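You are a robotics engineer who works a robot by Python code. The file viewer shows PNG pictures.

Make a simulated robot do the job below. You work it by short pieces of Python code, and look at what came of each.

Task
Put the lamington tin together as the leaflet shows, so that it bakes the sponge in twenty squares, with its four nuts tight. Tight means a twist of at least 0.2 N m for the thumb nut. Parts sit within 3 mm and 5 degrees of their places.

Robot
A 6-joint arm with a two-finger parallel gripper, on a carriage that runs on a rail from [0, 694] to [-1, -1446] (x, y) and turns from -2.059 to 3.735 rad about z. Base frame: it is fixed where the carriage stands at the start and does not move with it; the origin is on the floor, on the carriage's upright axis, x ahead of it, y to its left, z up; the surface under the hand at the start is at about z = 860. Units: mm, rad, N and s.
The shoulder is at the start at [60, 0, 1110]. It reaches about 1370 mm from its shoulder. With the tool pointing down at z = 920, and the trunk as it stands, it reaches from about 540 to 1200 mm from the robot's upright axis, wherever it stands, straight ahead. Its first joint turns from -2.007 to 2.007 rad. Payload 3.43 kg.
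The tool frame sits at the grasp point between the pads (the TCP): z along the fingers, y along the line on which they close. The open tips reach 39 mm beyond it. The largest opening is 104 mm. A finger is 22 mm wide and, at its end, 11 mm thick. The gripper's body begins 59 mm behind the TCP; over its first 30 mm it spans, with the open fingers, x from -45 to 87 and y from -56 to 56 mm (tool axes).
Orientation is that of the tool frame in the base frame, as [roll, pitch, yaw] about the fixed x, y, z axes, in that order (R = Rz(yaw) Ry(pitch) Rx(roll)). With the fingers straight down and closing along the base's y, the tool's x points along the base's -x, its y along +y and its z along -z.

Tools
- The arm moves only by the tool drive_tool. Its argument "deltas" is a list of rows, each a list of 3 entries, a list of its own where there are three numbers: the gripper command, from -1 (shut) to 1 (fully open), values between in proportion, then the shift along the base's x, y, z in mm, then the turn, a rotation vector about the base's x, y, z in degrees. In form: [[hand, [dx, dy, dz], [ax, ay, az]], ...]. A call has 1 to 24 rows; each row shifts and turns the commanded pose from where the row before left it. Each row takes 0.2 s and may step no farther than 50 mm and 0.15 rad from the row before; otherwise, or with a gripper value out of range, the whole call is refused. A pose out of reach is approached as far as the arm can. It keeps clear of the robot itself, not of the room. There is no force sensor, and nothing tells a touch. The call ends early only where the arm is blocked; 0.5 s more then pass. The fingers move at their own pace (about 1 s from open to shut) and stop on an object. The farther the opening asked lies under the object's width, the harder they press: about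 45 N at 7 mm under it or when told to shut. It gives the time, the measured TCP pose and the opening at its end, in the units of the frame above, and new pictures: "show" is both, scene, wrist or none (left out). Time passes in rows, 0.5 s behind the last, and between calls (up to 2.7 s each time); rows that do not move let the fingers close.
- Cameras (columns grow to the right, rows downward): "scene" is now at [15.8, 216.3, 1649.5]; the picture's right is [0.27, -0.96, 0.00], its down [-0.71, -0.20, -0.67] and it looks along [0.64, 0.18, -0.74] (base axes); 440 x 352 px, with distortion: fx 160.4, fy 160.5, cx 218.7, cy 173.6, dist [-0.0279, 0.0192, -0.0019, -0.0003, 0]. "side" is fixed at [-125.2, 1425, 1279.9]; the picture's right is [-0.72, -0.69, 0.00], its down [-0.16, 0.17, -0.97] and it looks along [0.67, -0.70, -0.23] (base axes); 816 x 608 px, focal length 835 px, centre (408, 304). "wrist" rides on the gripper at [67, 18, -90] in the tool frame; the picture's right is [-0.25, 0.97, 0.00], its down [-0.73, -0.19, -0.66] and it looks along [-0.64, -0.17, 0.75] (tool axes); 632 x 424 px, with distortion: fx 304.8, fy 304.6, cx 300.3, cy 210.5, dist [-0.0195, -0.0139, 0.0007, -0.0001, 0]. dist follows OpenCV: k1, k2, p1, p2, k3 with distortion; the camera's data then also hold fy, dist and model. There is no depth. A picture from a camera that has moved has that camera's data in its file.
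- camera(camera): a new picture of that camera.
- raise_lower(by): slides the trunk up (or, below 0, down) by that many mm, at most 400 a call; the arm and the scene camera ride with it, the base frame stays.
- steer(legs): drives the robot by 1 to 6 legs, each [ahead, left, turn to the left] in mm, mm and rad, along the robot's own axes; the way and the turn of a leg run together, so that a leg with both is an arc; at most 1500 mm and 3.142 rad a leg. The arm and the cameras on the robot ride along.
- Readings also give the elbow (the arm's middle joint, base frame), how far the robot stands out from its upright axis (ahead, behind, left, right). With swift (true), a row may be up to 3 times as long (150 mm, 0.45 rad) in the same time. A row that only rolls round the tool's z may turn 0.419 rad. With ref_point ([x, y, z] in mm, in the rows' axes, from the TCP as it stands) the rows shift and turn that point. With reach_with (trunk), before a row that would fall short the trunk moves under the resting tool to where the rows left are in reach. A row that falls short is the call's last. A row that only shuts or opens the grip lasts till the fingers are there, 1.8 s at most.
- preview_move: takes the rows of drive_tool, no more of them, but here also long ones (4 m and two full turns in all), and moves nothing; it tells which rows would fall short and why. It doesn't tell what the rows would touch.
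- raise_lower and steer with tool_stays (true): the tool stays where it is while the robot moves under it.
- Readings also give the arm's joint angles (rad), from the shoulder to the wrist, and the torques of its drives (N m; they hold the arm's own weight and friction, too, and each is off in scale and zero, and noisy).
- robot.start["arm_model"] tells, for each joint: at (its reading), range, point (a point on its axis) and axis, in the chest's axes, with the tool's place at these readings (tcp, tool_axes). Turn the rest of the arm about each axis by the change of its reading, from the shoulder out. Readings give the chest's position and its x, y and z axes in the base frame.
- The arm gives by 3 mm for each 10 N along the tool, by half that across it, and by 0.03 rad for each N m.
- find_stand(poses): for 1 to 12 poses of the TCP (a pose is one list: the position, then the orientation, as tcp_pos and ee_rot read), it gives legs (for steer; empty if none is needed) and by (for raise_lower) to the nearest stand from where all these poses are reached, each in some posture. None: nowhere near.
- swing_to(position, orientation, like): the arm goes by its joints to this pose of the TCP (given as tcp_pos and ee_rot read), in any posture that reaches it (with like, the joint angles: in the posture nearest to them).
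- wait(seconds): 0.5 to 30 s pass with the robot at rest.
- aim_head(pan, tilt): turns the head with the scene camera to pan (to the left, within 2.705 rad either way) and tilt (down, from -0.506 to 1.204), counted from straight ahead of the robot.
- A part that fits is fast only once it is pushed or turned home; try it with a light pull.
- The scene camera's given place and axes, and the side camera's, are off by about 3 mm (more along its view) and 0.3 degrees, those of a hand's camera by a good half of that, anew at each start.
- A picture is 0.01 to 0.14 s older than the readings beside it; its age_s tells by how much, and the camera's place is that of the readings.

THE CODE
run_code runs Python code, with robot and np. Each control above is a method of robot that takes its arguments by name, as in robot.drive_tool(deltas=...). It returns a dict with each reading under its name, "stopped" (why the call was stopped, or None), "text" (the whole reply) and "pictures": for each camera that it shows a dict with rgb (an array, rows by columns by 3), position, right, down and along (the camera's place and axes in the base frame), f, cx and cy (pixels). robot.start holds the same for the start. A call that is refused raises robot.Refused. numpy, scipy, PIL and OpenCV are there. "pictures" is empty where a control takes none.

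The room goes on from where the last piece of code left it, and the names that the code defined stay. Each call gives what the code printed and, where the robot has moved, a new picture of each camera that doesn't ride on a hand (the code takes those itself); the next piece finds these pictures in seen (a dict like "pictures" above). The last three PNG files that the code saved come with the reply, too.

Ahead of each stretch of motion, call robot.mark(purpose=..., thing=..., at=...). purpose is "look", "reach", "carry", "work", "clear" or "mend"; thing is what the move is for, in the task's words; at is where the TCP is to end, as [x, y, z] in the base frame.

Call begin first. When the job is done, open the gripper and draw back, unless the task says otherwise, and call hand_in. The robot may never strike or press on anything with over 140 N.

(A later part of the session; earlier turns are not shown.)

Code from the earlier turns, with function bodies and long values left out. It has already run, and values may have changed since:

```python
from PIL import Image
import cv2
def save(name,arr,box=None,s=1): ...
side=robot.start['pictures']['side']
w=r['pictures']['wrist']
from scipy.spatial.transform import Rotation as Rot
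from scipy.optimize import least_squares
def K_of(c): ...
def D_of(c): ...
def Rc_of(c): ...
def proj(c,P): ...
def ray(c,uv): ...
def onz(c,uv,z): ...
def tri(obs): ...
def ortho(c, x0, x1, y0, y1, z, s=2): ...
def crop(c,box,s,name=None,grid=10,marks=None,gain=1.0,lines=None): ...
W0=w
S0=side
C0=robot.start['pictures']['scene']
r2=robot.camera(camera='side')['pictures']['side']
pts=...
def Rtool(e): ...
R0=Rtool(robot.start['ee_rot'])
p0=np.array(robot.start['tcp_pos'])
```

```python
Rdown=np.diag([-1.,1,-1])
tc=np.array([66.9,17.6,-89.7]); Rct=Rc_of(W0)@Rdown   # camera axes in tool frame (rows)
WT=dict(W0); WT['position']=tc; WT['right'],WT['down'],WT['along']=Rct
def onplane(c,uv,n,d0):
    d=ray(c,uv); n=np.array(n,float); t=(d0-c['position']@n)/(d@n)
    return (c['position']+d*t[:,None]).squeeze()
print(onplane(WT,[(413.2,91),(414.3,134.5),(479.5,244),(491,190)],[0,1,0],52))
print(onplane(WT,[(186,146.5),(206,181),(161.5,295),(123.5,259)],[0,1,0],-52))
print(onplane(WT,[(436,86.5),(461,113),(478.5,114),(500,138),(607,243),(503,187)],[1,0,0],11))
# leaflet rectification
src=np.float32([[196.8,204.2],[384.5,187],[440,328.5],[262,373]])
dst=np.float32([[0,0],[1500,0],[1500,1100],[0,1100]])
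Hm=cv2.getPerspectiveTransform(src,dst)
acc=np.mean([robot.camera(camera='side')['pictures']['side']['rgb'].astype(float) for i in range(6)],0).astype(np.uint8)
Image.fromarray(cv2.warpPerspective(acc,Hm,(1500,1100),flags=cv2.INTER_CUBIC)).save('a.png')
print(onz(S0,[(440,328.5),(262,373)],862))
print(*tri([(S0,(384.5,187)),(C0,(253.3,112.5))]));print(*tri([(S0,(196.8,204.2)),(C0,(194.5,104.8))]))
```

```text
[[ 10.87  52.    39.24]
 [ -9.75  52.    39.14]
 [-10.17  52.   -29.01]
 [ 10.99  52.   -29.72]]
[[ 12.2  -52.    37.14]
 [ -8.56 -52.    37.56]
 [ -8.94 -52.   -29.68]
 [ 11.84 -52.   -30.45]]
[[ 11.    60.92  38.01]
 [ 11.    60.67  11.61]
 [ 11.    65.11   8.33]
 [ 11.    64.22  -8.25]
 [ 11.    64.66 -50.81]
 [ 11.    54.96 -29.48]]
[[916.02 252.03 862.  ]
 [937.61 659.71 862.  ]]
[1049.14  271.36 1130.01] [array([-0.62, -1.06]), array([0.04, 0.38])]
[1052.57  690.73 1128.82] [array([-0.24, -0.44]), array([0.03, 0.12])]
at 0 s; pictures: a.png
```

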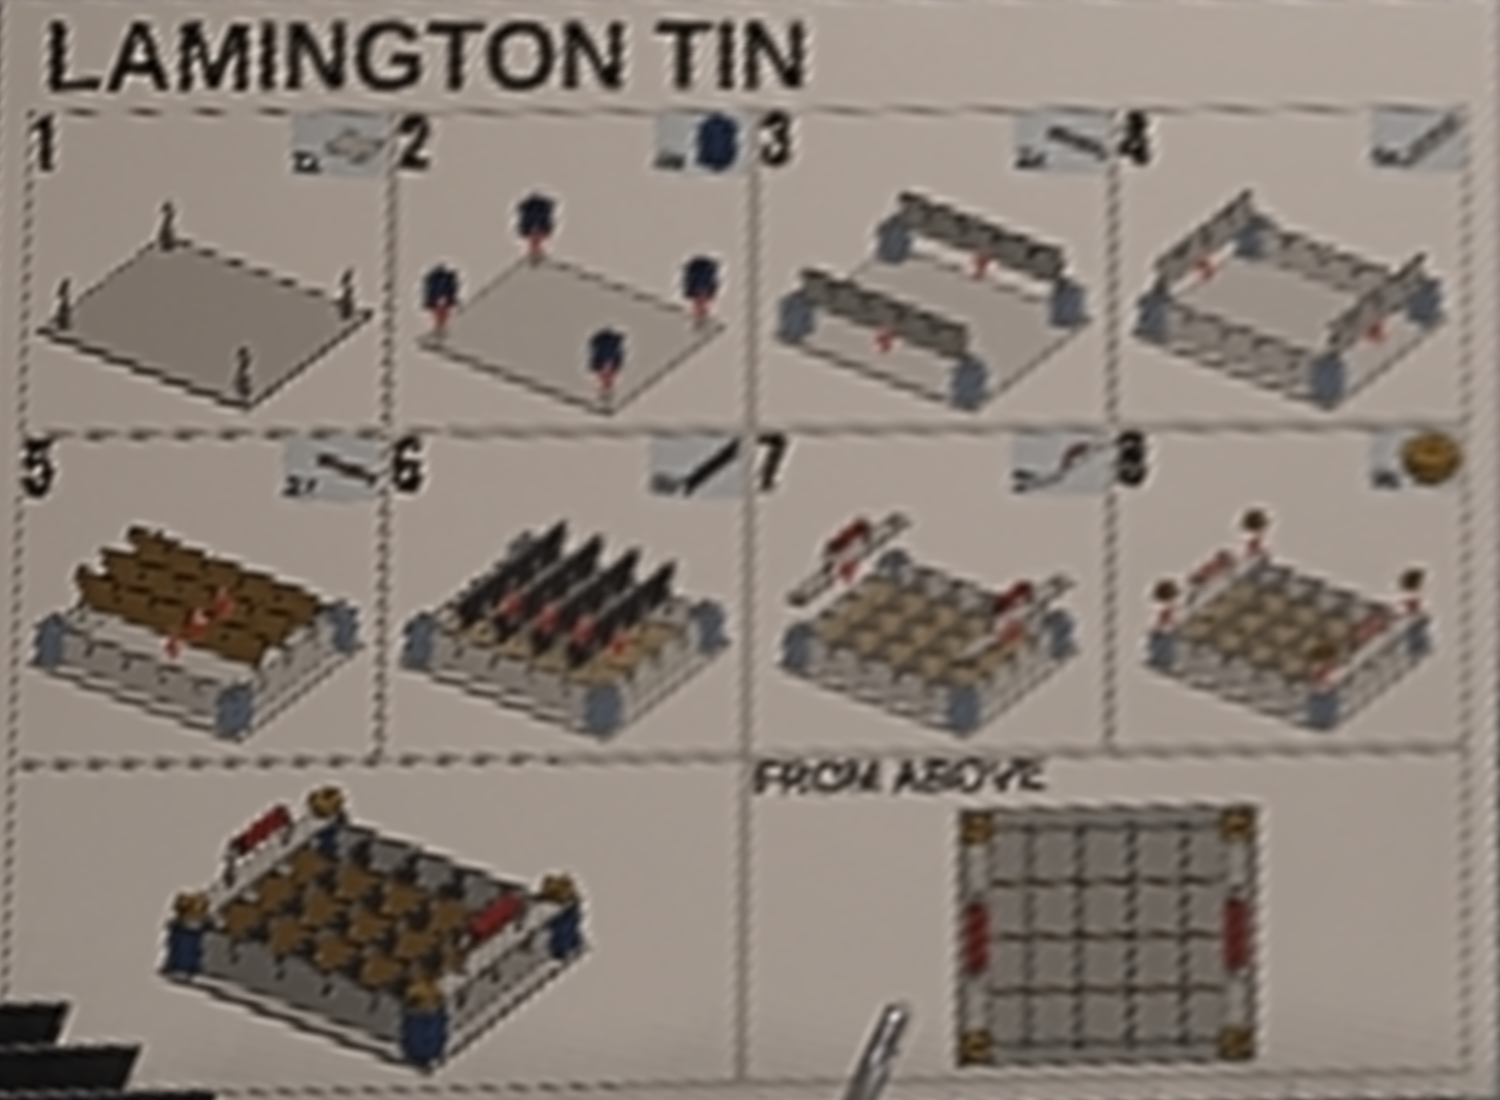

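```python
LOG=[]
def pose_from_cam(c):
    R=Rc_of(c).T@Rct
    return c['position']-R@tc, R
def yaw_of(R): 
    M=R@Rdown; return np.degrees(np.arctan2(M[1,0]-M[0,1],M[0,0]+M[1,1]))
def Rz(d): return Rot.from_euler('z',d,degrees=True).as_matrix()
def tilt_of(R):
    M=R@Rdown@Rz(-yaw_of(R)); return np.degrees(Rot.from_matrix(M).as_rotvec())
def snap(r=None):
    c=robot.camera(camera='wrist')['pictures']['wrist']
    c['tp'],c['tR']=pose_from_cam(c); LOG.append(c); c['id']=len(LOG)-1
    print('pic',c['id'],'tool by cam',c['tp'],'yaw %.2f'%yaw_of(c['tR']),'tilt',tilt_of(c['tR']))
    return c
def rep(r):
    R=Rtool(r['ee_rot'])
    print('t',r['t'],'tcp',r['tcp_pos'],'yaw %.2f'%yaw_of(R),'tilt',tilt_of(R),'gap',r['finger_gap'],'stop',r['stopped'],'tq',r['joint torques'])
W0['tp'],W0['tR']=pose_from_cam(W0); W0['id']=0; LOG.append(W0)
print(robot.find_stand(poses=[[935,775,990,3.1416,0,-1.571],[535,377,900,3.1416,0,3.1416],[572,63,925,3.1416,0,3.1416]])['text'])
robot.mark(purpose='reach',thing='corner post',at=[704,292,1126])
r=robot.steer(legs=[[0,200,0]]); print(r['text'])
C1=r['pictures']['scene']
W1=snap()
save('a.png',W1['rgb'],None,2.4)
```

```text
legs: None
by: None
t: 1.8
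tcp_pos: [703.9, 284.5, 1125.9]
ee_rot: [3.141, -0.001, 3.141]
finger_gap: 104.0
joint angles: [-0.141, 0.482, 0.0, 2.082, 0.0, 0.578, 0.141]
joint torques: [-0.57, -35.77, -2.37, -11.4, -0.62, -0.53, -0.38]
elbow: [418.4, 245.0, 1699.8]
trunk travel left (down, up): [-725.0, 265.0]
robot x, y, heading: [-4.5, 194.4, -0.008]
stands out: [769.0, 275.0, 730.0, 1870.0]
chest position: [-0.1, 193.9, 1110.9]
chest axes: [[1.0, -0.0011, 0.0], [0.0011, 1.0, -0.0001], [0.0, 0.0001, 1.0]]
head pan, tilt: [0.278, 0.838]
pic 1 tool by cam [ 704.82  284.36 1125.92] yaw -0.00 tilt [-0.02 -0.02 -0.  ]
at 2 s; pictures: scene, side, a.png
```

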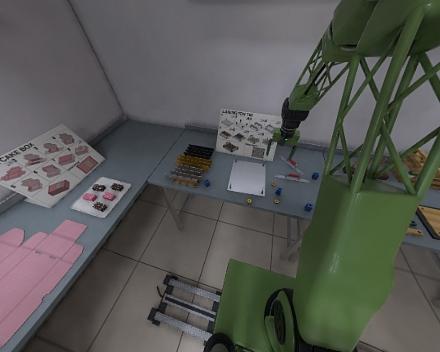

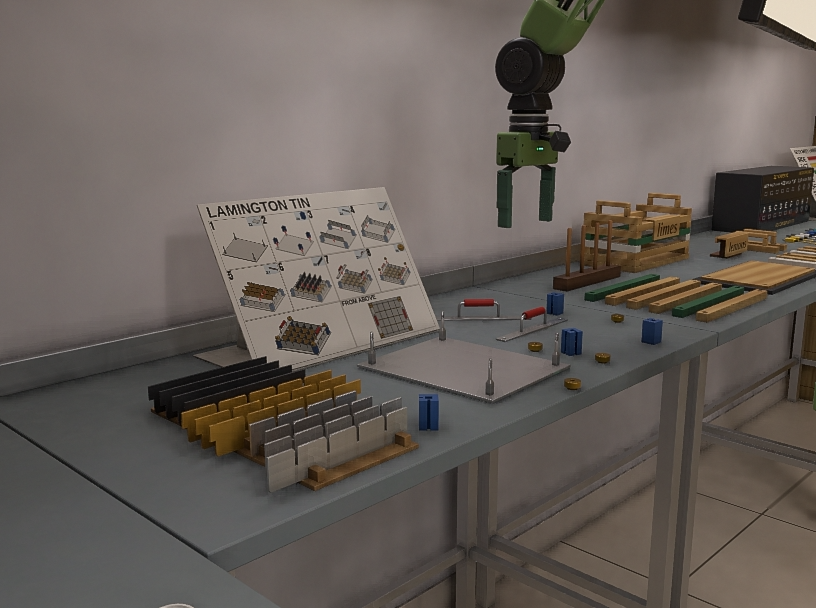

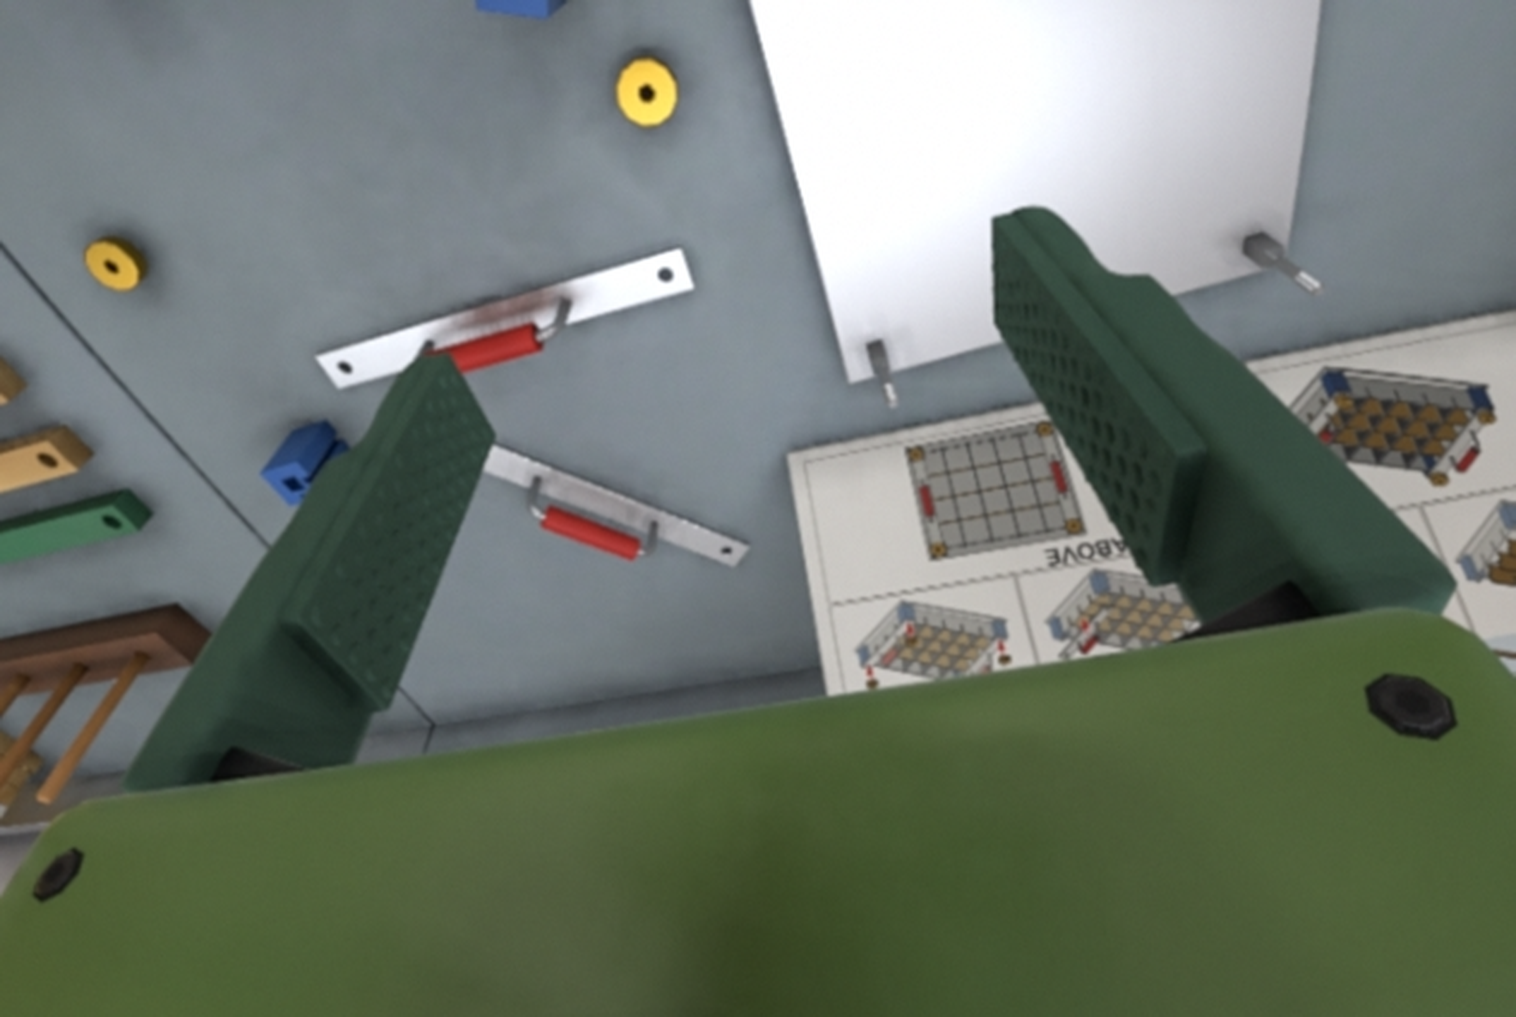

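```python
cur=np.array([704.8,284.4,1125.9])
for P,yw in [([935,775,990],90),([900,775,920],90),([535,377,900],0),([535,377,1000],0),([572,63,925],0),([574,226,900],0),([574,226,1000],0),([587,644,925],-45)]:
    r=robot.preview_move(deltas=[[1,list(np.array(P)-cur),[0,0,yw]]])
    print(P,yw,r['text'])
```

```text
[935, 775, 990] 90 would fall short: row 1 (row 1: the arm would meet the robot's body; short by 338.0 mm and 0.942 rad; no clear posture reaches the last pose from here; with reach_with the robot looks for a place from which the rows are in reach)
[900, 775, 920] 90 would fall short: row 1 (row 1: the arm would meet the robot's body; short by 350.0 mm and 0.96 rad; no clear posture reaches the last pose from here; with reach_with the robot looks for a place from which the rows are in reach)
[535, 377, 900] 0 every row is in reach
[535, 377, 1000] 0 every row is in reach
[572, 63, 925] 0 every row is in reach
[574, 226, 900] 0 every row is in reach
[574, 226, 1000] 0 every row is in reach
[587, 644, 925] -45 would fall short: row 1 (row 1: the arm would meet the robot's body; short by 262.0 mm and 0.489 rad; no clear posture reaches the last pose from here; with reach_with the robot looks for a place from which the rows are in reach)
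at 2 s; pictures: scene, side
```

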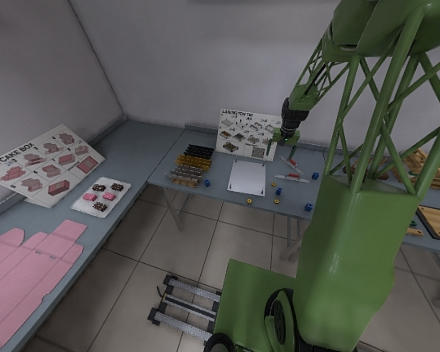

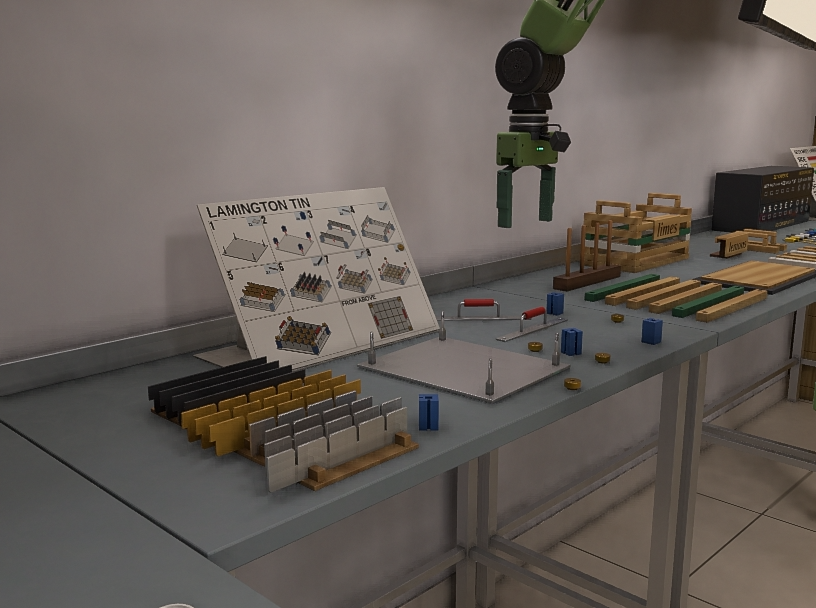

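```python
import re
def reach_ok(P,yw=0,cur=cur):
    t=robot.preview_move(deltas=[[1,list(np.array(P,float)-cur),[0,0,yw]]])['text']
    return 'every row' in t, t
for z in (920,1010):
  print('z',z)
  for x in (535,575,620,700,800,900,940):
    lo,hi=0,800
    if not reach_ok([x,194+100,z])[0]: print(x,'no',reach_ok([x,294,z])[1]); continue
    lo=100
    for i in range(6):
        m=(lo+hi)/2
        if reach_ok([x,194+m,z])[0]: lo=m
        else: hi=m
    print(x,'max rel y',lo,'az',np.degrees(np.arctan2(lo,x-60)).round(1), [ (dy,reach_ok([x,194+dy,z])[0]) for dy in (0,-100,-300,-500,-650)])
```

```text
z 920
535 max rel y 176.5625 az 20.4 [(0, True), (-100, True), (-300, False), (-500, False), (-650, False)]
575 max rel y 198.4375 az 21.1 [(0, True), (-100, True), (-300, False), (-500, False), (-650, False)]
620 max rel y 209.375 az 20.5 [(0, True), (-100, True), (-300, False), (-500, False), (-650, False)]
700 max rel y 242.1875 az 20.7 [(0, True), (-100, True), (-300, False), (-500, False), (-650, False)]
800 max rel y 285.9375 az 21.1 [(0, True), (-100, True), (-300, False), (-500, False), (-650, False)]
900 max rel y 318.75 az 20.8 [(0, True), (-100, True), (-300, True), (-500, False), (-650, False)]
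940 max rel y 340.625 az 21.2 [(0, True), (-100, True), (-300, True), (-500, False), (-650, False)]
z 1010
535 max rel y 176.5625 az 20.4 [(0, True), (-100, True), (-300, False), (-500, False), (-650, False)]
575 max rel y 198.4375 az 21.1 [(0, True), (-100, True), (-300, False), (-500, False), (-650, False)]
620 max rel y 209.375 az 20.5 [(0, True), (-100, True), (-300, False), (-500, False), (-650, False)]
700 max rel y 242.1875 az 20.7 [(0, True), (-100, True), (-300, False), (-500, False), (-650, False)]
800 max rel y 285.9375 az 21.1 [(0, True), (-100, True), (-300, False), (-500, False), (-650, False)]
900 max rel y 318.75 az 20.8 [(0, True), (-100, True), (-300, True), (-500, False), (-650, False)]
940 max rel y 340.625 az 21.2 [(0, True), (-100, True), (-300, True), (-500, False), (-650, False)]
at 2 s; pictures: scene, side
```

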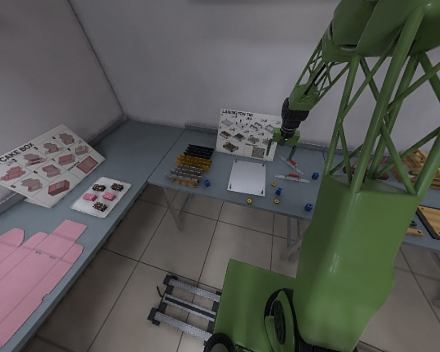

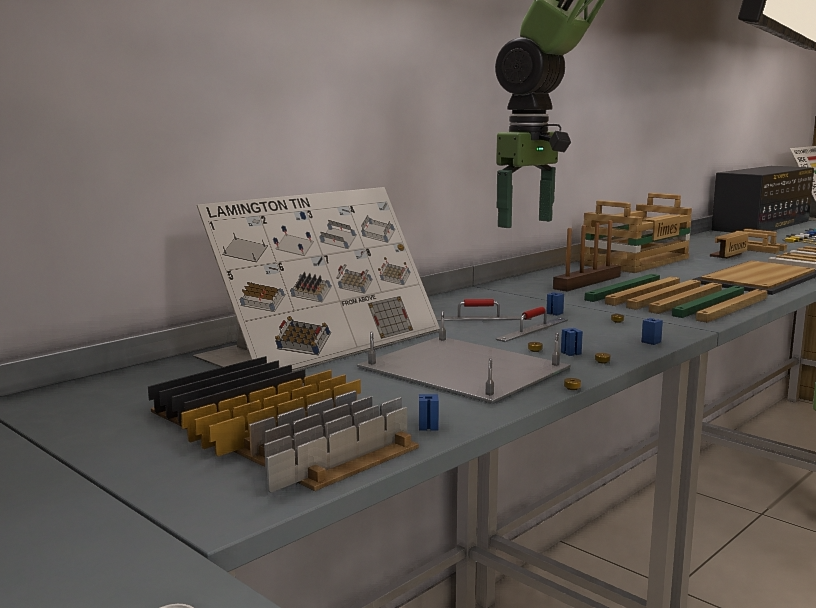

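```python
for P in ([620,-106,920],[620,-300,1000],[700,-500,1126],[500,900,1126],[700,600,1126],[700,600,1400],[700,600,700],[1100,700,920],[1050,-250,920]):
    print(P,reach_ok(P)[1])
for x in (575,700,820):
    lo,hi=0,500
    for i in range(7):
        m=(lo+hi)/2
        if reach_ok([x,194-m,920])[0]: lo=m
        else: hi=m
    print(x,lo,np.degrees(np.arctan2(lo,x-60)))
for poses in ([[587,644,925,3.1416,0,3.1416]],[[587,775,925,3.1416,0,-1.571],[720,415,925,3.1416,0,3.1416]],[[587,775,925,3.1416,0,-1.571],[720,510,925,3.1416,0,3.1416]],[[900,775,925,3.1416,0,-1.571],[720,415,925,3.1416,0,3.1416]]):
    print(poses,robot.find_stand(poses=poses)['text'])
```

```text
[620, -106, 920] would fall short: row 1 (row 1: the arm would meet the robot's body; short by 85.0 mm and 0.0 rad; no clear posture reaches the last pose from here; it does with the tool turned by [-0.524, 0.0, 0.0] rad about the base axes; with reach_with the robot looks for a place from which the rows are in reach)
[620, -300, 1000] would fall short: row 1 (row 1: the arm would meet the robot's body; short by 269.0 mm and 0.0 rad; no clear posture reaches the last pose from here; with reach_with the robot looks for a place from which the rows are in reach)
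[700, -500, 1126] would fall short: row 1 (row 1: the arm would meet the robot's body; short by 442.0 mm and 0.0 rad; no clear posture reaches the last pose from here; with reach_with the robot looks for a place from which the rows are in reach)
[500, 900, 1126] would fall short: row 1 (row 1: the arm would meet the robot's body; short by 502.0 mm and 0.0 rad; no clear posture reaches the last pose from here; with reach_with the robot looks for a place from which the rows are in reach)
[700, 600, 1126] would fall short: row 1 (row 1: the arm would meet the robot's body; short by 160.0 mm and 0.0 rad; no clear posture reaches the last pose from here; with reach_with the robot looks for a place from which the rows are in reach)
[700, 600, 1400] would fall short: row 1 (row 1: the arm would meet the robot's body; short by 209.0 mm and 0.0 rad; no clear posture reaches the last pose from here; with reach_with the robot looks for a place from which the rows are in reach)
[700, 600, 700] would fall short: row 1 (row 1: the arm would meet the robot's body; short by 265.0 mm and 0.0 rad; no clear posture reaches the last pose from here; with reach_with the robot looks for a place from which the rows are in reach)
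[1100, 700, 920] would fall short: row 1 (row 1: the arm would meet the robot's body; short by 242.0 mm and 0.0 rad; no clear posture reaches the last pose from here; with reach_with the robot looks for a place from which the rows are in reach)
[1050, -250, 920] would fall short: row 1 (row 1: the arm would meet the robot's body; short by 96.0 mm and 0.0 rad; no clear posture reaches the last pose from here; it does with the tool turned by [-0.524, 0.0, 0.0] rad about the base axes; with reach_with the robot looks for a place from which the rows are in reach)
575 203.125 21.52514266956654
700 250.0 21.336859291805652
820 296.875 21.336859291805652
[[587, 644, 925, 3.1416, 0, 3.1416]] legs: [[0.0, 75.6, 0.0], [0.0, 0.0, 0.262]]
by: 0.0
[[587, 775, 925, 3.1416, 0, -1.571], [720, 415, 925, 3.1416, 0, 3.1416]] legs: [[0.0, 0.0, 0.524]]
by: 0.0
[[587, 775, 925, 3.1416, 0, -1.571], [720, 510, 925, 3.1416, 0, 3.1416]] legs: [[0.0, 0.0, 0.524]]
by: 0.0
[[900, 775, 925, 3.1416, 0, -1.571], [720, 415, 925, 3.1416, 0, 3.1416]] legs: [[-0.2, 300.6, 0.0]]
by: 0.0
at 2 s; pictures: scene, side
```

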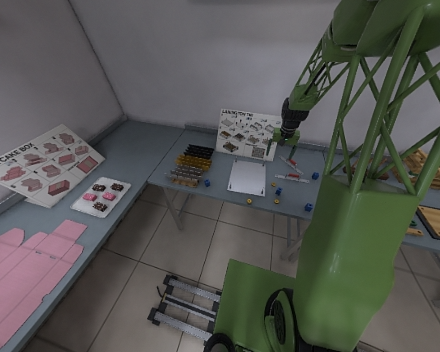

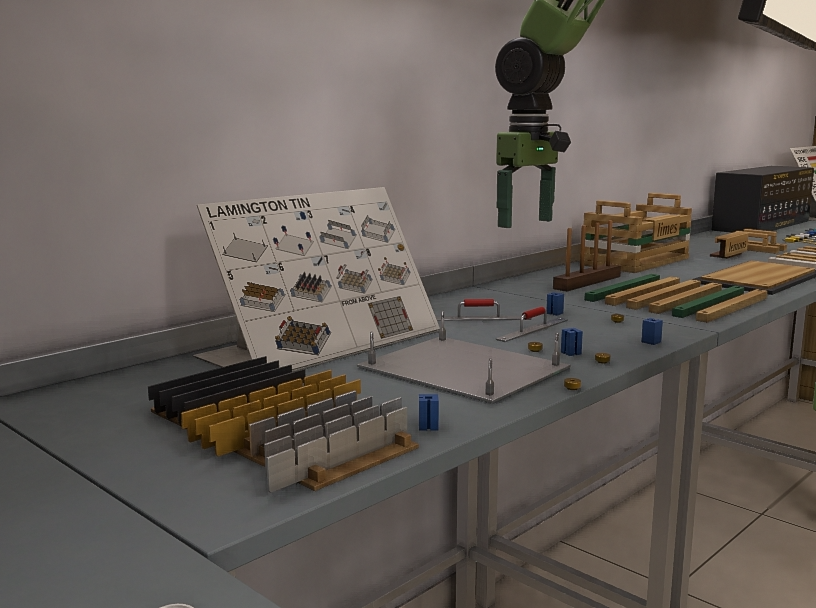

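```python
def gray(c): 
    if 'g' not in c: c['g']=c['rgb'].astype(np.float32).mean(2)
    return c['g']
def blob(c,uv,r=6,dark=True):
    g=gray(c); u,v=uv
    for it in range(4):
        U,V=np.meshgrid(np.arange(-r,r+.01,.25),np.arange(-r,r+.01,.25))
        P=cv2.remap(g,(U+u).astype(np.float32),(V+v).astype(np.float32),cv2.INTER_CUBIC)
        if not dark: P=-P
        m=U*U+V*V<=r*r; ring=m&(U*U+V*V>=(r-1)**2)
        hi=np.median(P[ring]); lo=P[m].min()
        wgt=np.clip(((hi+lo)/2-P)/(hi-lo)*4+.5,0,1)*m
        u+=(wgt*U).sum()/wgt.sum(); v+=(wgt*V).sum()/wgt.sum()
    return np.array([u,v])
FE={}
def addf(n,c,uv): FE.setdefault(n,{})[c['id']]=np.array(uv,float)
for n,a,b,r in [('h1a',(443,73.5),(277,114.3),5.5),('h1b',(282.7,117.3),(143.7,153),5),('h2a',(425.5,206.5),(302.7,229.3),4.5),('n4',(191.5,64),(46.3,111),6)]:
    addf(n,W0,blob(W0,a,r)); addf(n,W1,blob(W1,b,r))
    print(n,FE[n],*tri([(LOG[i],uv) for i,uv in FE[n].items()]))
addf('n3',W1,blob(W1,(269.5,38.7),7)); addf('h2b',W0,blob(W0,(319.5,155),5))
crop(W1,(340,130,390,180),14,'a.png',5)
crop(W1,(510,85,560,135),14,'b.png',5)
crop(W0,(500,95,560,140),14,'c.png',5)
```

```text
h1a {0: array([442.82,  72.99]), 1: array([276.98, 114.14])} [778.23 236.07 863.13] [array([0.02, 0.24]), array([-0.05, -0.21])]
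h1b {0: array([282.26, 117.08]), 1: array([143.42, 152.74])} [783.51  48.74 862.65] [array([0.08, 0.31]), array([-0.11, -0.28])]
h2a {0: array([424.89, 206.52]), 1: array([302.47, 229.04])} [974.54 217.34 862.41] [array([0.01, 0.06]), array([-0.01, -0.06])]
n4 {0: array([190.91,  63.96]), 1: array([ 45.96, 110.79])} [697.95 -25.95 872.12] [array([0.16, 0.41]), array([-0.21, -0.34])]
at 2 s; pictures: a.png, b.png, c.png
```

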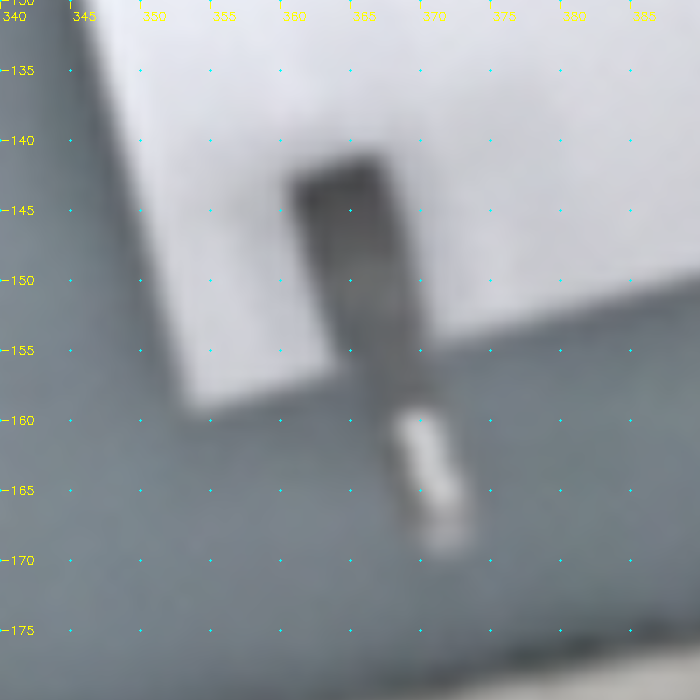

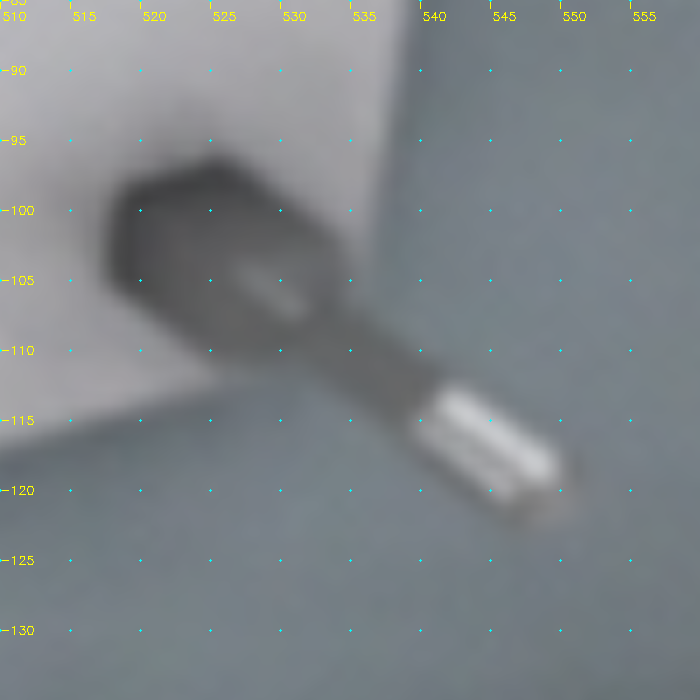

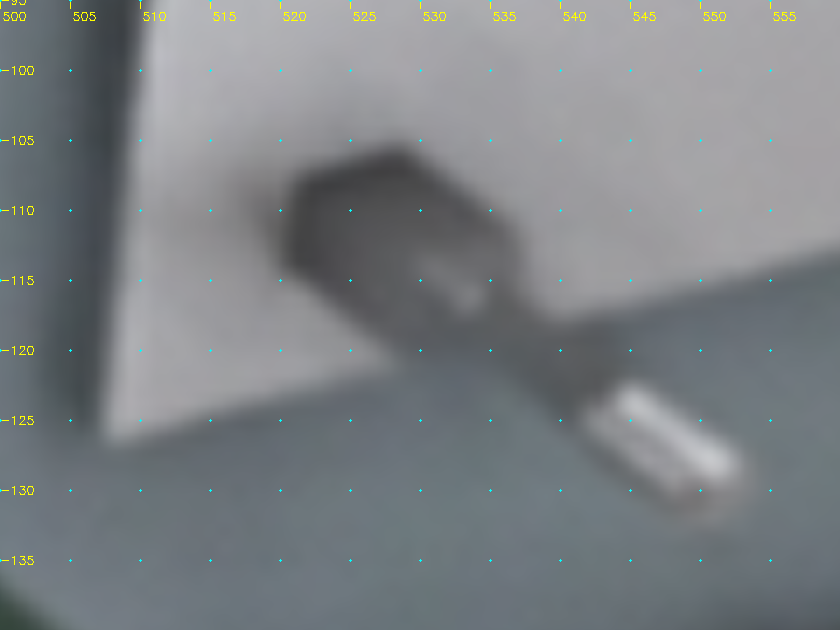

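```python
print(onz(W1,[(199,4.3),(228.5,6.8)],905), onz(W1,[(235,0.5)],860))
crop(W1,(185,0,250,25),14,'a.png',5)
crop(W0,(235,138,280,188),16,'b.png',5,gain=1.5)
crop(W1,(100,168,150,218),14,'c.png',5,gain=1.5)
CMD={'p':W1['tp'].copy(),'R':Rdown.copy(),'g':1.0}
def G(mm): return float(np.clip(mm/52-1,-1,1))
def Ryaw(y,tilt=(0,0)): return Rot.from_rotvec(np.radians([tilt[0],tilt[1],0])).as_matrix()@Rz(y)@Rdown
CMD['yaw']=0.; CMD['tilt']=np.zeros(2)
def plan(wps,v=45.,wv=8.0,acc=16.,rad=25.,vend=None):
    """wps: list of (x,y,z,yaw,opening mm or None [,speed]); returns absolute rows"""
    P=[np.r_[CMD['p'],CMD['yaw'],CMD['g']]]; V=[]
    for q in wps:
        P.append(np.r_[q[0],q[1],q[2],q[3],P[-1][4] if q[4] is None else G(q[4])]); V.append(q[5] if len(q)>5 else v)
    def L(a,b): return max(np.linalg.norm(b[:3]-a[:3]),abs(b[3]-a[3])*45/wv,1e-6)
    D=[P[0]]; DV=[V[0]]
    for i in range(1,len(P)):
        a,b=P[i-1],P[i]
        if i<len(P)-1:
            c=P[i+1]; rr=rad[i-1] if isinstance(rad,(list,tuple)) else rad
            r_=min(rr,.5*L(a,b),.5*L(b,c))
            s=b+(a-b)*r_/L(a,b); e=b+(c-b)*r_/L(b,c)
        else: s=b
        st=D[-1]; n=max(2,int(L(st,s)*2))
        for t in np.linspace(0,1,n)[1:]: D.append(st+(s-st)*t); DV.append(V[i-1])
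        if i<len(P)-1:
            for t in np.linspace(0,1,30)[1:]:
                D.append((1-t)**2*s+2*t*(1-t)*b+t*t*e); DV.append(V[i-1]+(V[i]-V[i-1])*t)
    D=np.array(D); ds=np.array([L(D[i],D[i+1]) for i in range(len(D)-1)])
    vv=np.array(DV,float); vv[0]=min(vv[0],2); vv[-1]=min(vv[-1],2)
    for i in range(1,len(vv)): vv[i]=min(vv[i],np.sqrt(vv[i-1]**2+2*acc*ds[i-1]))
    for i in range(len(vv)-2,-1,-1): vv[i]=min(vv[i],np.sqrt(vv[i+1]**2+2*acc*ds[i]))
    T=np.r_[0,np.cumsum(ds/((vv[1:]+vv[:-1])/2))]
    n=max(1,int(np.ceil(T[-1]-1e-6)))
    ts=np.linspace(0,T[-1],n+1)[1:]
    return np.stack([np.interp(ts,T,D[:,k]) for k in range(5)],1)
def rows_of(A,tilt=None):
    rows=[]; p=CMD['p'].copy(); R=CMD['R']; t0=CMD['tilt']; t1=t0 if tilt is None else np.array(tilt,float)
    for i,a in enumerate(A):
        Rn=Ryaw(a[3],t0+(t1-t0)*(i+1)/len(A))
        rows.append([float(np.clip(a[4],-1,1)),[float(x) for x in a[:3]-p],[float(x) for x in np.degrees(Rot.from_matrix(Rn@R.T).as_rotvec())]])
        p=a[:3].copy(); R=Rn
    return rows,p,R,t1
LAST={}
def send(A,tilt=None,check=True):
    A=np.asarray(A,float)
    rows,p,R,t1=rows_of(A,tilt)
    if check:
        t=robot.preview_move(deltas=rows[:24])['text']
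        if 'every row' not in t: raise RuntimeError(t)
    for k in range(0,len(rows),24):
        r=robot.drive_tool(deltas=rows[k:k+24])
        if r['stopped']: print('STOPPED',r['text']); LAST['r']=r; raise RuntimeError('stopped')
    CMD.update(p=p,R=R,yaw=A[-1][3],g=float(np.clip(A[-1][4],-1,1)),tilt=t1); LAST['r']=r
    print(len(rows),'rows; cmd',p,'yaw %.2f'%CMD['yaw']); rep(r)
    return r
def go(wps,tilt=None,**k): return send(plan(wps,**k),tilt)
def grip(mm,n=1): return send([np.r_[CMD['p'],CMD['yaw'],G(mm)]]*n,check=False)
print(plan([(638,224,990,-5,54)]))
```

```text
[[649.82 208.86 905.  ]
 [658.29 232.65 905.  ]] [657.97 230.81 860.  ]
[[ 701.53  281.39 1119.23   -0.25    0.95]
 [ 693.11  273.78 1102.11   -0.88    0.83]
 [ 679.56  261.54 1074.54   -1.89    0.64]
 [ 663.26  246.82 1041.38   -3.11    0.4 ]
 [ 649.71  234.58 1013.82   -4.12    0.21]
 [ 641.29  226.97  996.69   -4.75    0.09]
 [ 638.    224.    990.     -5.      0.04]]
at 2 s; pictures: a.png, b.png, c.png
```

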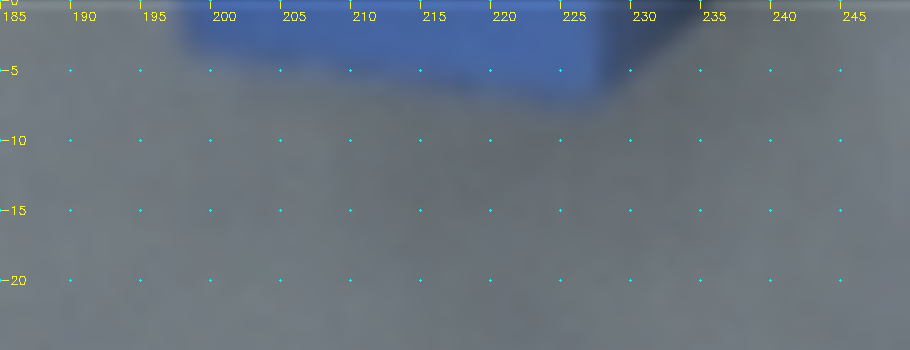

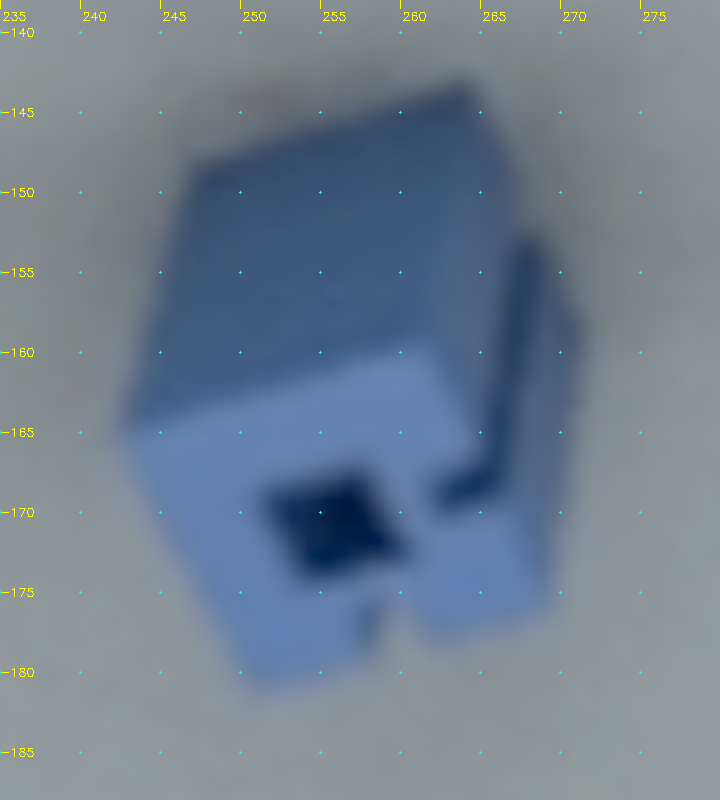

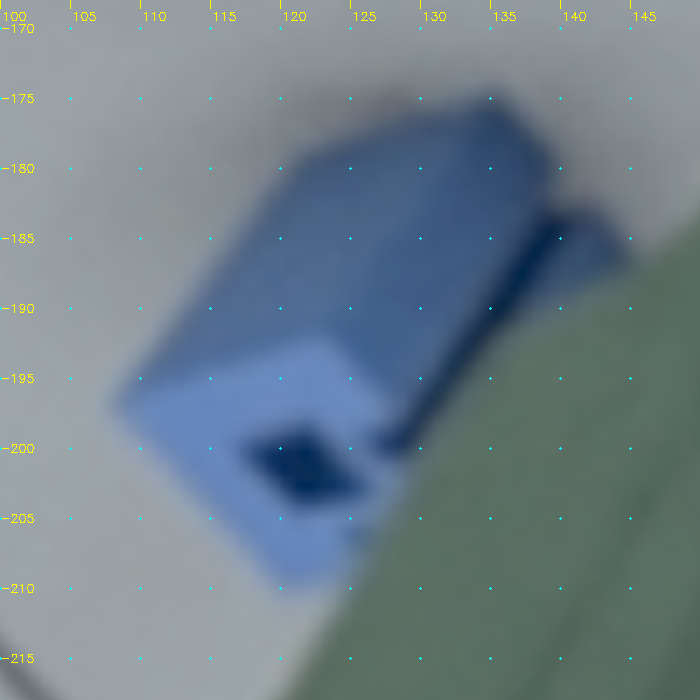

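```python
print(*tri([(W0,(256,170.7)),(W1,(121.6,201.2))]))
robot.mark(purpose='reach',thing='corner post',at=[642,225,925])
r=go([(642.2,225,985,-19.7,54)])
W2=snap()
save('a.png',W2['rgb'],None,2.4)
```

```text
[825.98   3.79 900.15] [array([0.04, 0.17]), array([-0.05, -0.15])]
7 rows; cmd [642.2 225.  985. ] yaw -19.70
t 3.9 tcp [642.9, 227.0, 984.9] yaw -19.74 tilt [0.2  0.11 0.  ] gap 54.3 stop None tq [-1.62, -38.93, -0.75, -5.98, -0.38, -0.49, -0.2]
pic 2 tool by cam [641.76 226.72 984.16] yaw -19.82 tilt [0.1  0.07 0.  ]
at 4 s; pictures: scene, side, a.png
```

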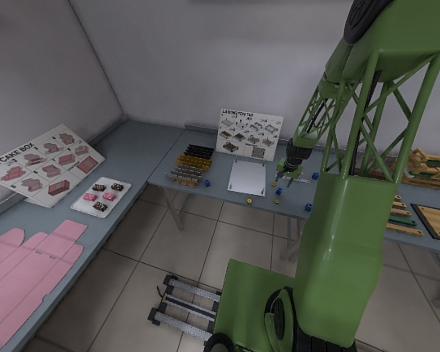

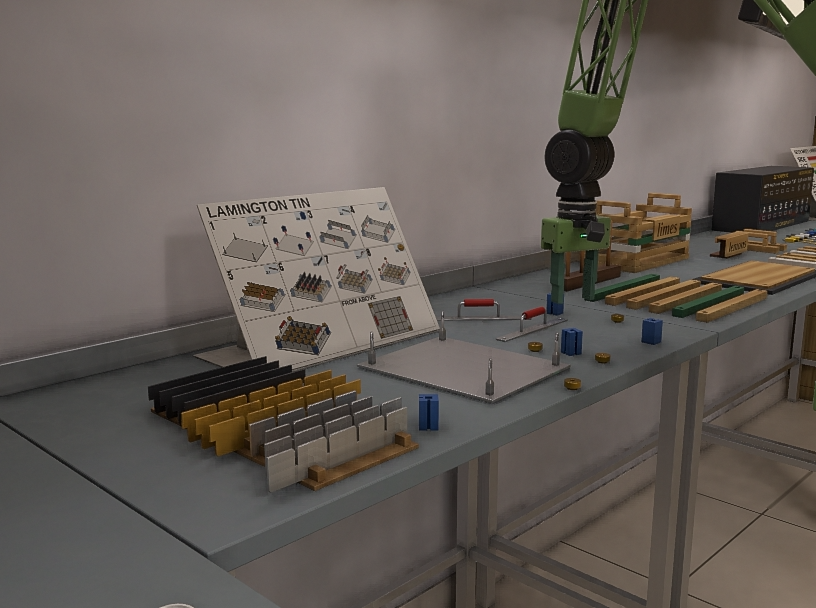

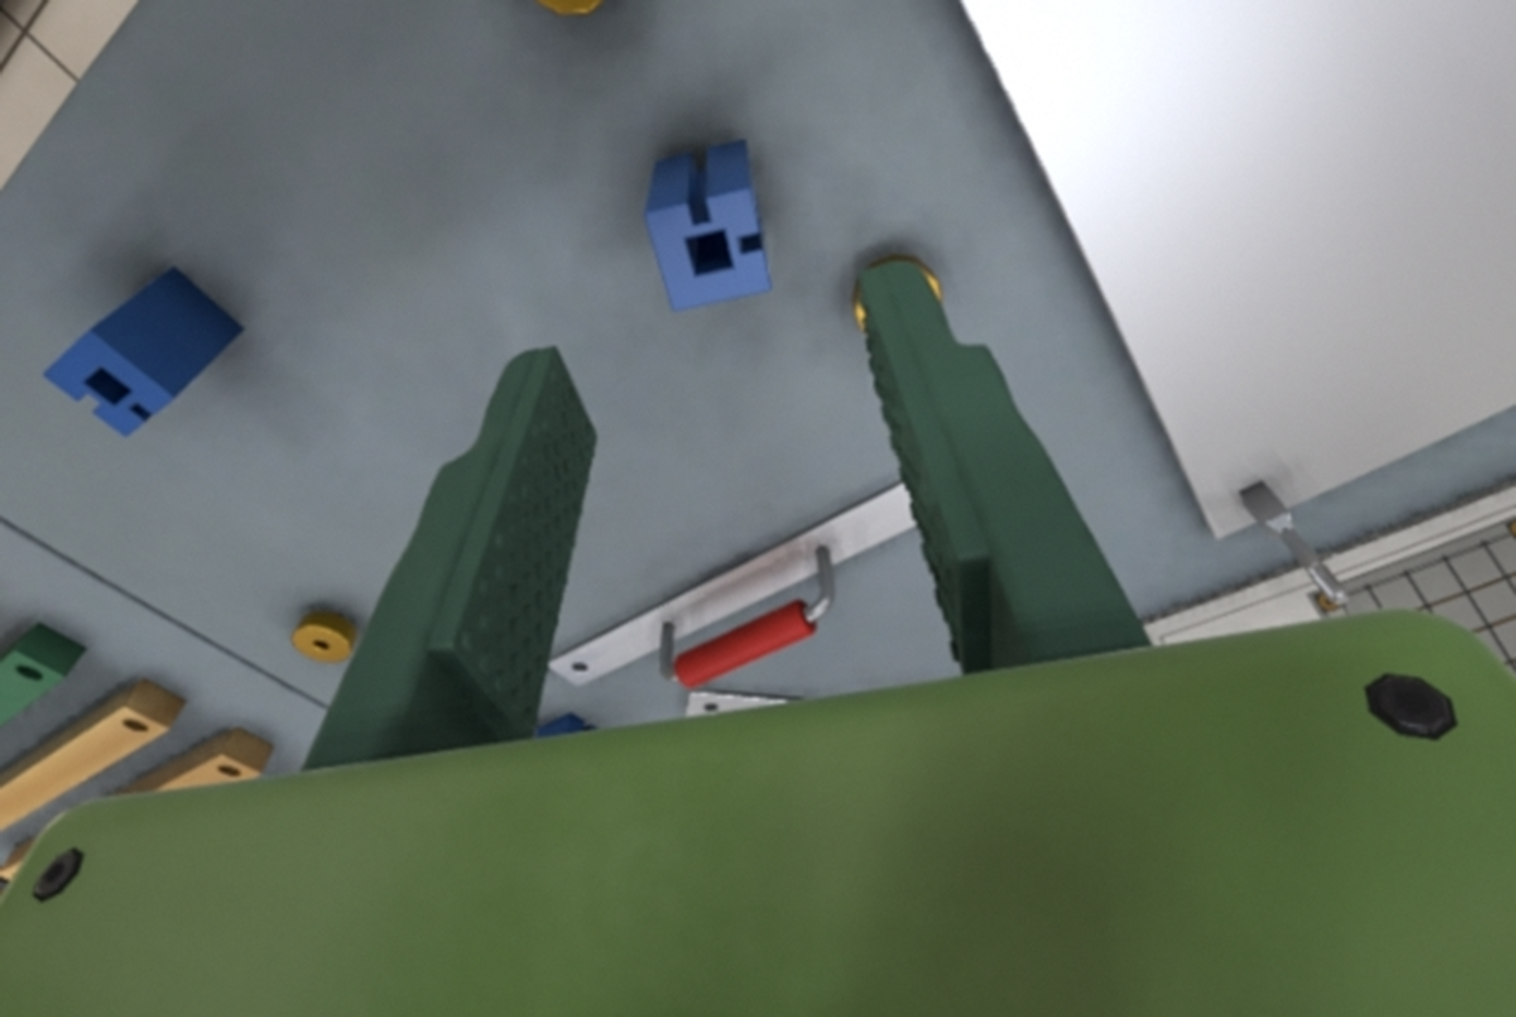

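```python
from scipy.ndimage import gaussian_filter1d
def fimg(c):
    if 'fl' not in c: c['fl']=c['rgb'].astype(np.float32)
    return c['fl']
def find_edge(c,A,B,rng=3.0,n=None,trim=(.1,.9),pol=0,thr=3.0,mask=None):
    """subpixel edge points near the projection of 3D segment AB. pol: +1 brighter to the right of A->B (in the picture)"""
    A=np.asarray(A,float);B=np.asarray(B,float)
    e=proj(c,np.array([A,B])); 
    if n is None: n=int(np.clip(np.linalg.norm(e[1]-e[0])/2.5,4,30)) if e.min()>-900 else 30
    ts=np.linspace(trim[0],trim[1],n)
    P=proj(c,A+(B-A)*ts[:,None]); P2=proj(c,A+(B-A)*(ts[:,None]+1e-3))
    H,Wd=c['rgb'].shape[:2]; out=[]
    ss=np.arange(-rng-1.5,rng+1.51,.125)
    for p,p2 in zip(P,P2):
        if not(3<p[0]<Wd-4 and 3<p[1]<H-4): continue
        t=(p2-p)/np.linalg.norm(p2-p); nn=np.array([-t[1],t[0]])
        Q=p+ss[:,None,None]*nn+np.array([-1,0,1.])[None,:,None]*t
        I=cv2.remap(fimg(c),Q[...,0].astype(np.float32),Q[...,1].astype(np.float32),cv2.INTER_CUBIC,borderMode=cv2.BORDER_REPLICATE).mean(1)
        if mask is not None and mask(I): continue
        dI=gaussian_filter1d(I,4,axis=0,order=1,mode='nearest')*8
        m=np.linalg.norm(dI,axis=1)/1.732 if pol==0 else pol*dI.mean(1)
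        ok=np.where(np.abs(ss)<=rng)[0]; k=ok[np.argmax(m[ok])]
        if k in(ok[0],ok[-1]) or m[k]<thr: continue
        d=.5*(m[k-1]-m[k+1])/(m[k-1]-2*m[k]+m[k+1])
        out.append(p+(ss[k]+d*.125)*nn)
    return np.array(out).reshape(-1,2)
def isgreen(I): 
    return ((I[:,1]-I[:,2]>6)&(I[:,1]-I[:,0]>12)).any()
def nrm_pts(c,uv):
    n=cv2.undistortPointsIter(np.asarray(uv,float).reshape(-1,1,2),K_of(c),D_of(c),None,None,(3,50,1e-10)).reshape(-1,2)
    return np.c_[n,np.ones(len(n))]
def line_res(pos,Rc,f,A,B,N):
    a=Rc@(A-pos); b=Rc@(B-pos); l=np.cross(a,b); l/=np.hypot(l[0],l[1])
    return f*(N@l)
def sq(x,y,yaw,wx,wy,z):
    R=Rz(yaw); return [np.array([x,y,z])+R@np.array([sx*wx/2,sy*wy/2,0]) for sx,sy in((-1,-1),(1,-1),(1,1),(-1,1))]
def ring(C): return [(C[i],C[(i+1)%len(C)]) for i in range(len(C))]
def fit(model,x0,cams,rngs=(4,2.5,1.5),prior=None,show=None,verbose=True,mask=isgreen,thr=3.0):
    """model(x,cam)-> list of (A,B[,opts])"""
    x=np.array(x0,float)
    for rg in rngs:
        obs=[]
        for c in cams:
            for j,e in enumerate(model(x,c)):
                o=dict(e[2]) if len(e)>2 else {}
                o.setdefault('thr',thr); o.setdefault('mask',mask)
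                rr=min(rg,o.pop('rmax',99))
                uv=find_edge(c,e[0],e[1],rr,**o)
                if len(uv): obs.append((c,j,uv,nrm_pts(c,uv),Rc_of(c)))
        def res(x):
            M={id(c):model(x,c) for c in cams}
            r=[line_res(c['position'],Rc,c['f'],M[id(c)][j][0],M[id(c)][j][1],N) for c,j,uv,N,Rc in obs]
            if prior is not None: r.append((x-np.array(x0))/np.array(prior)*.3)
            return np.concatenate(r)
        s=least_squares(res,x,loss='soft_l1',f_scale=.3); x=s.x
    if verbose: print('fit',np.round(x,2),'n',len(s.fun),'med res %.2f'%np.median(np.abs(s.fun)))
    fit.obs=obs
    if show:
        c=cams[0]; L=[proj(c,np.linspace(e[0],e[1],12)) for e in model(x,c)]
        U=np.vstack([o[2] for o in obs if o[0] is c]); lo=np.maximum(U.min(0)-12,0); hi=np.minimum(U.max(0)+12,c['rgb'].shape[1::-1])
        s_=min(12,1400/(hi[0]-lo[0]),1000/(hi[1]-lo[1]))
        im=crop(c,(lo[0],lo[1],hi[0],hi[1]),s_,None,20,lines=[l[(l>-900).all(1)] for l in L if (l>-900).all(1).sum()>1],gain=1.3)
        for u in U: cv2.circle(im,tuple(np.round((u-lo)*s_).astype(int)),1,(255,0,0),-1)
        Image.fromarray(im).save(show)
    return x
PH=40.
def post_model(x,c):
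    T=sq(x[0],x[1],x[2],x[3],x[3],x[4]); Bm=sq(x[0],x[1],x[2],x[3],x[3],x[4]-x[5])
    E=[(a,b) for a,b in ring(T)]
    vis=[np.dot(np.cross(T[(i+1)%4]-T[i],[0,0,1]),c['position']-T[i])>0 for i in range(4)]
    for i in range(4):
        if vis[i]: E.append((Bm[i],Bm[(i+1)%4]))
        else: E.append((Bm[i],Bm[(i+1)%4],dict(thr=1e9)))
        E.append((T[i],Bm[i],dict(thr=3 if vis[i]!=vis[i-1] else 1e9)))
    return E
print(onz(W2,[(269.5,88),(313.5,77.5),(321,120.5),(281,129)],900))
xB=fit(post_model,[642,225,-20,26,900,40],[W2],prior=[9,9,9,3,.01,3],show='a.png')
print(onz(W2,[(18.5,156),(39,137.5),(72.5,165),(53,181.5)],900))
```

```text
[[624.26 217.94 900.  ]
 [633.47 241.41 900.  ]
 [657.08 231.51 900.  ]
 [647.85 208.34 900.  ]]
fit [640.31 224.11 -21.82  25.18 900.    42.61] n 112 med res 0.20
[[561.95  52.38 900.  ]
 [563.62  78.2  900.  ]
 [587.85  76.55 900.  ]
 [587.03  51.46 900.  ]]
at 4 s; pictures: a.png
```

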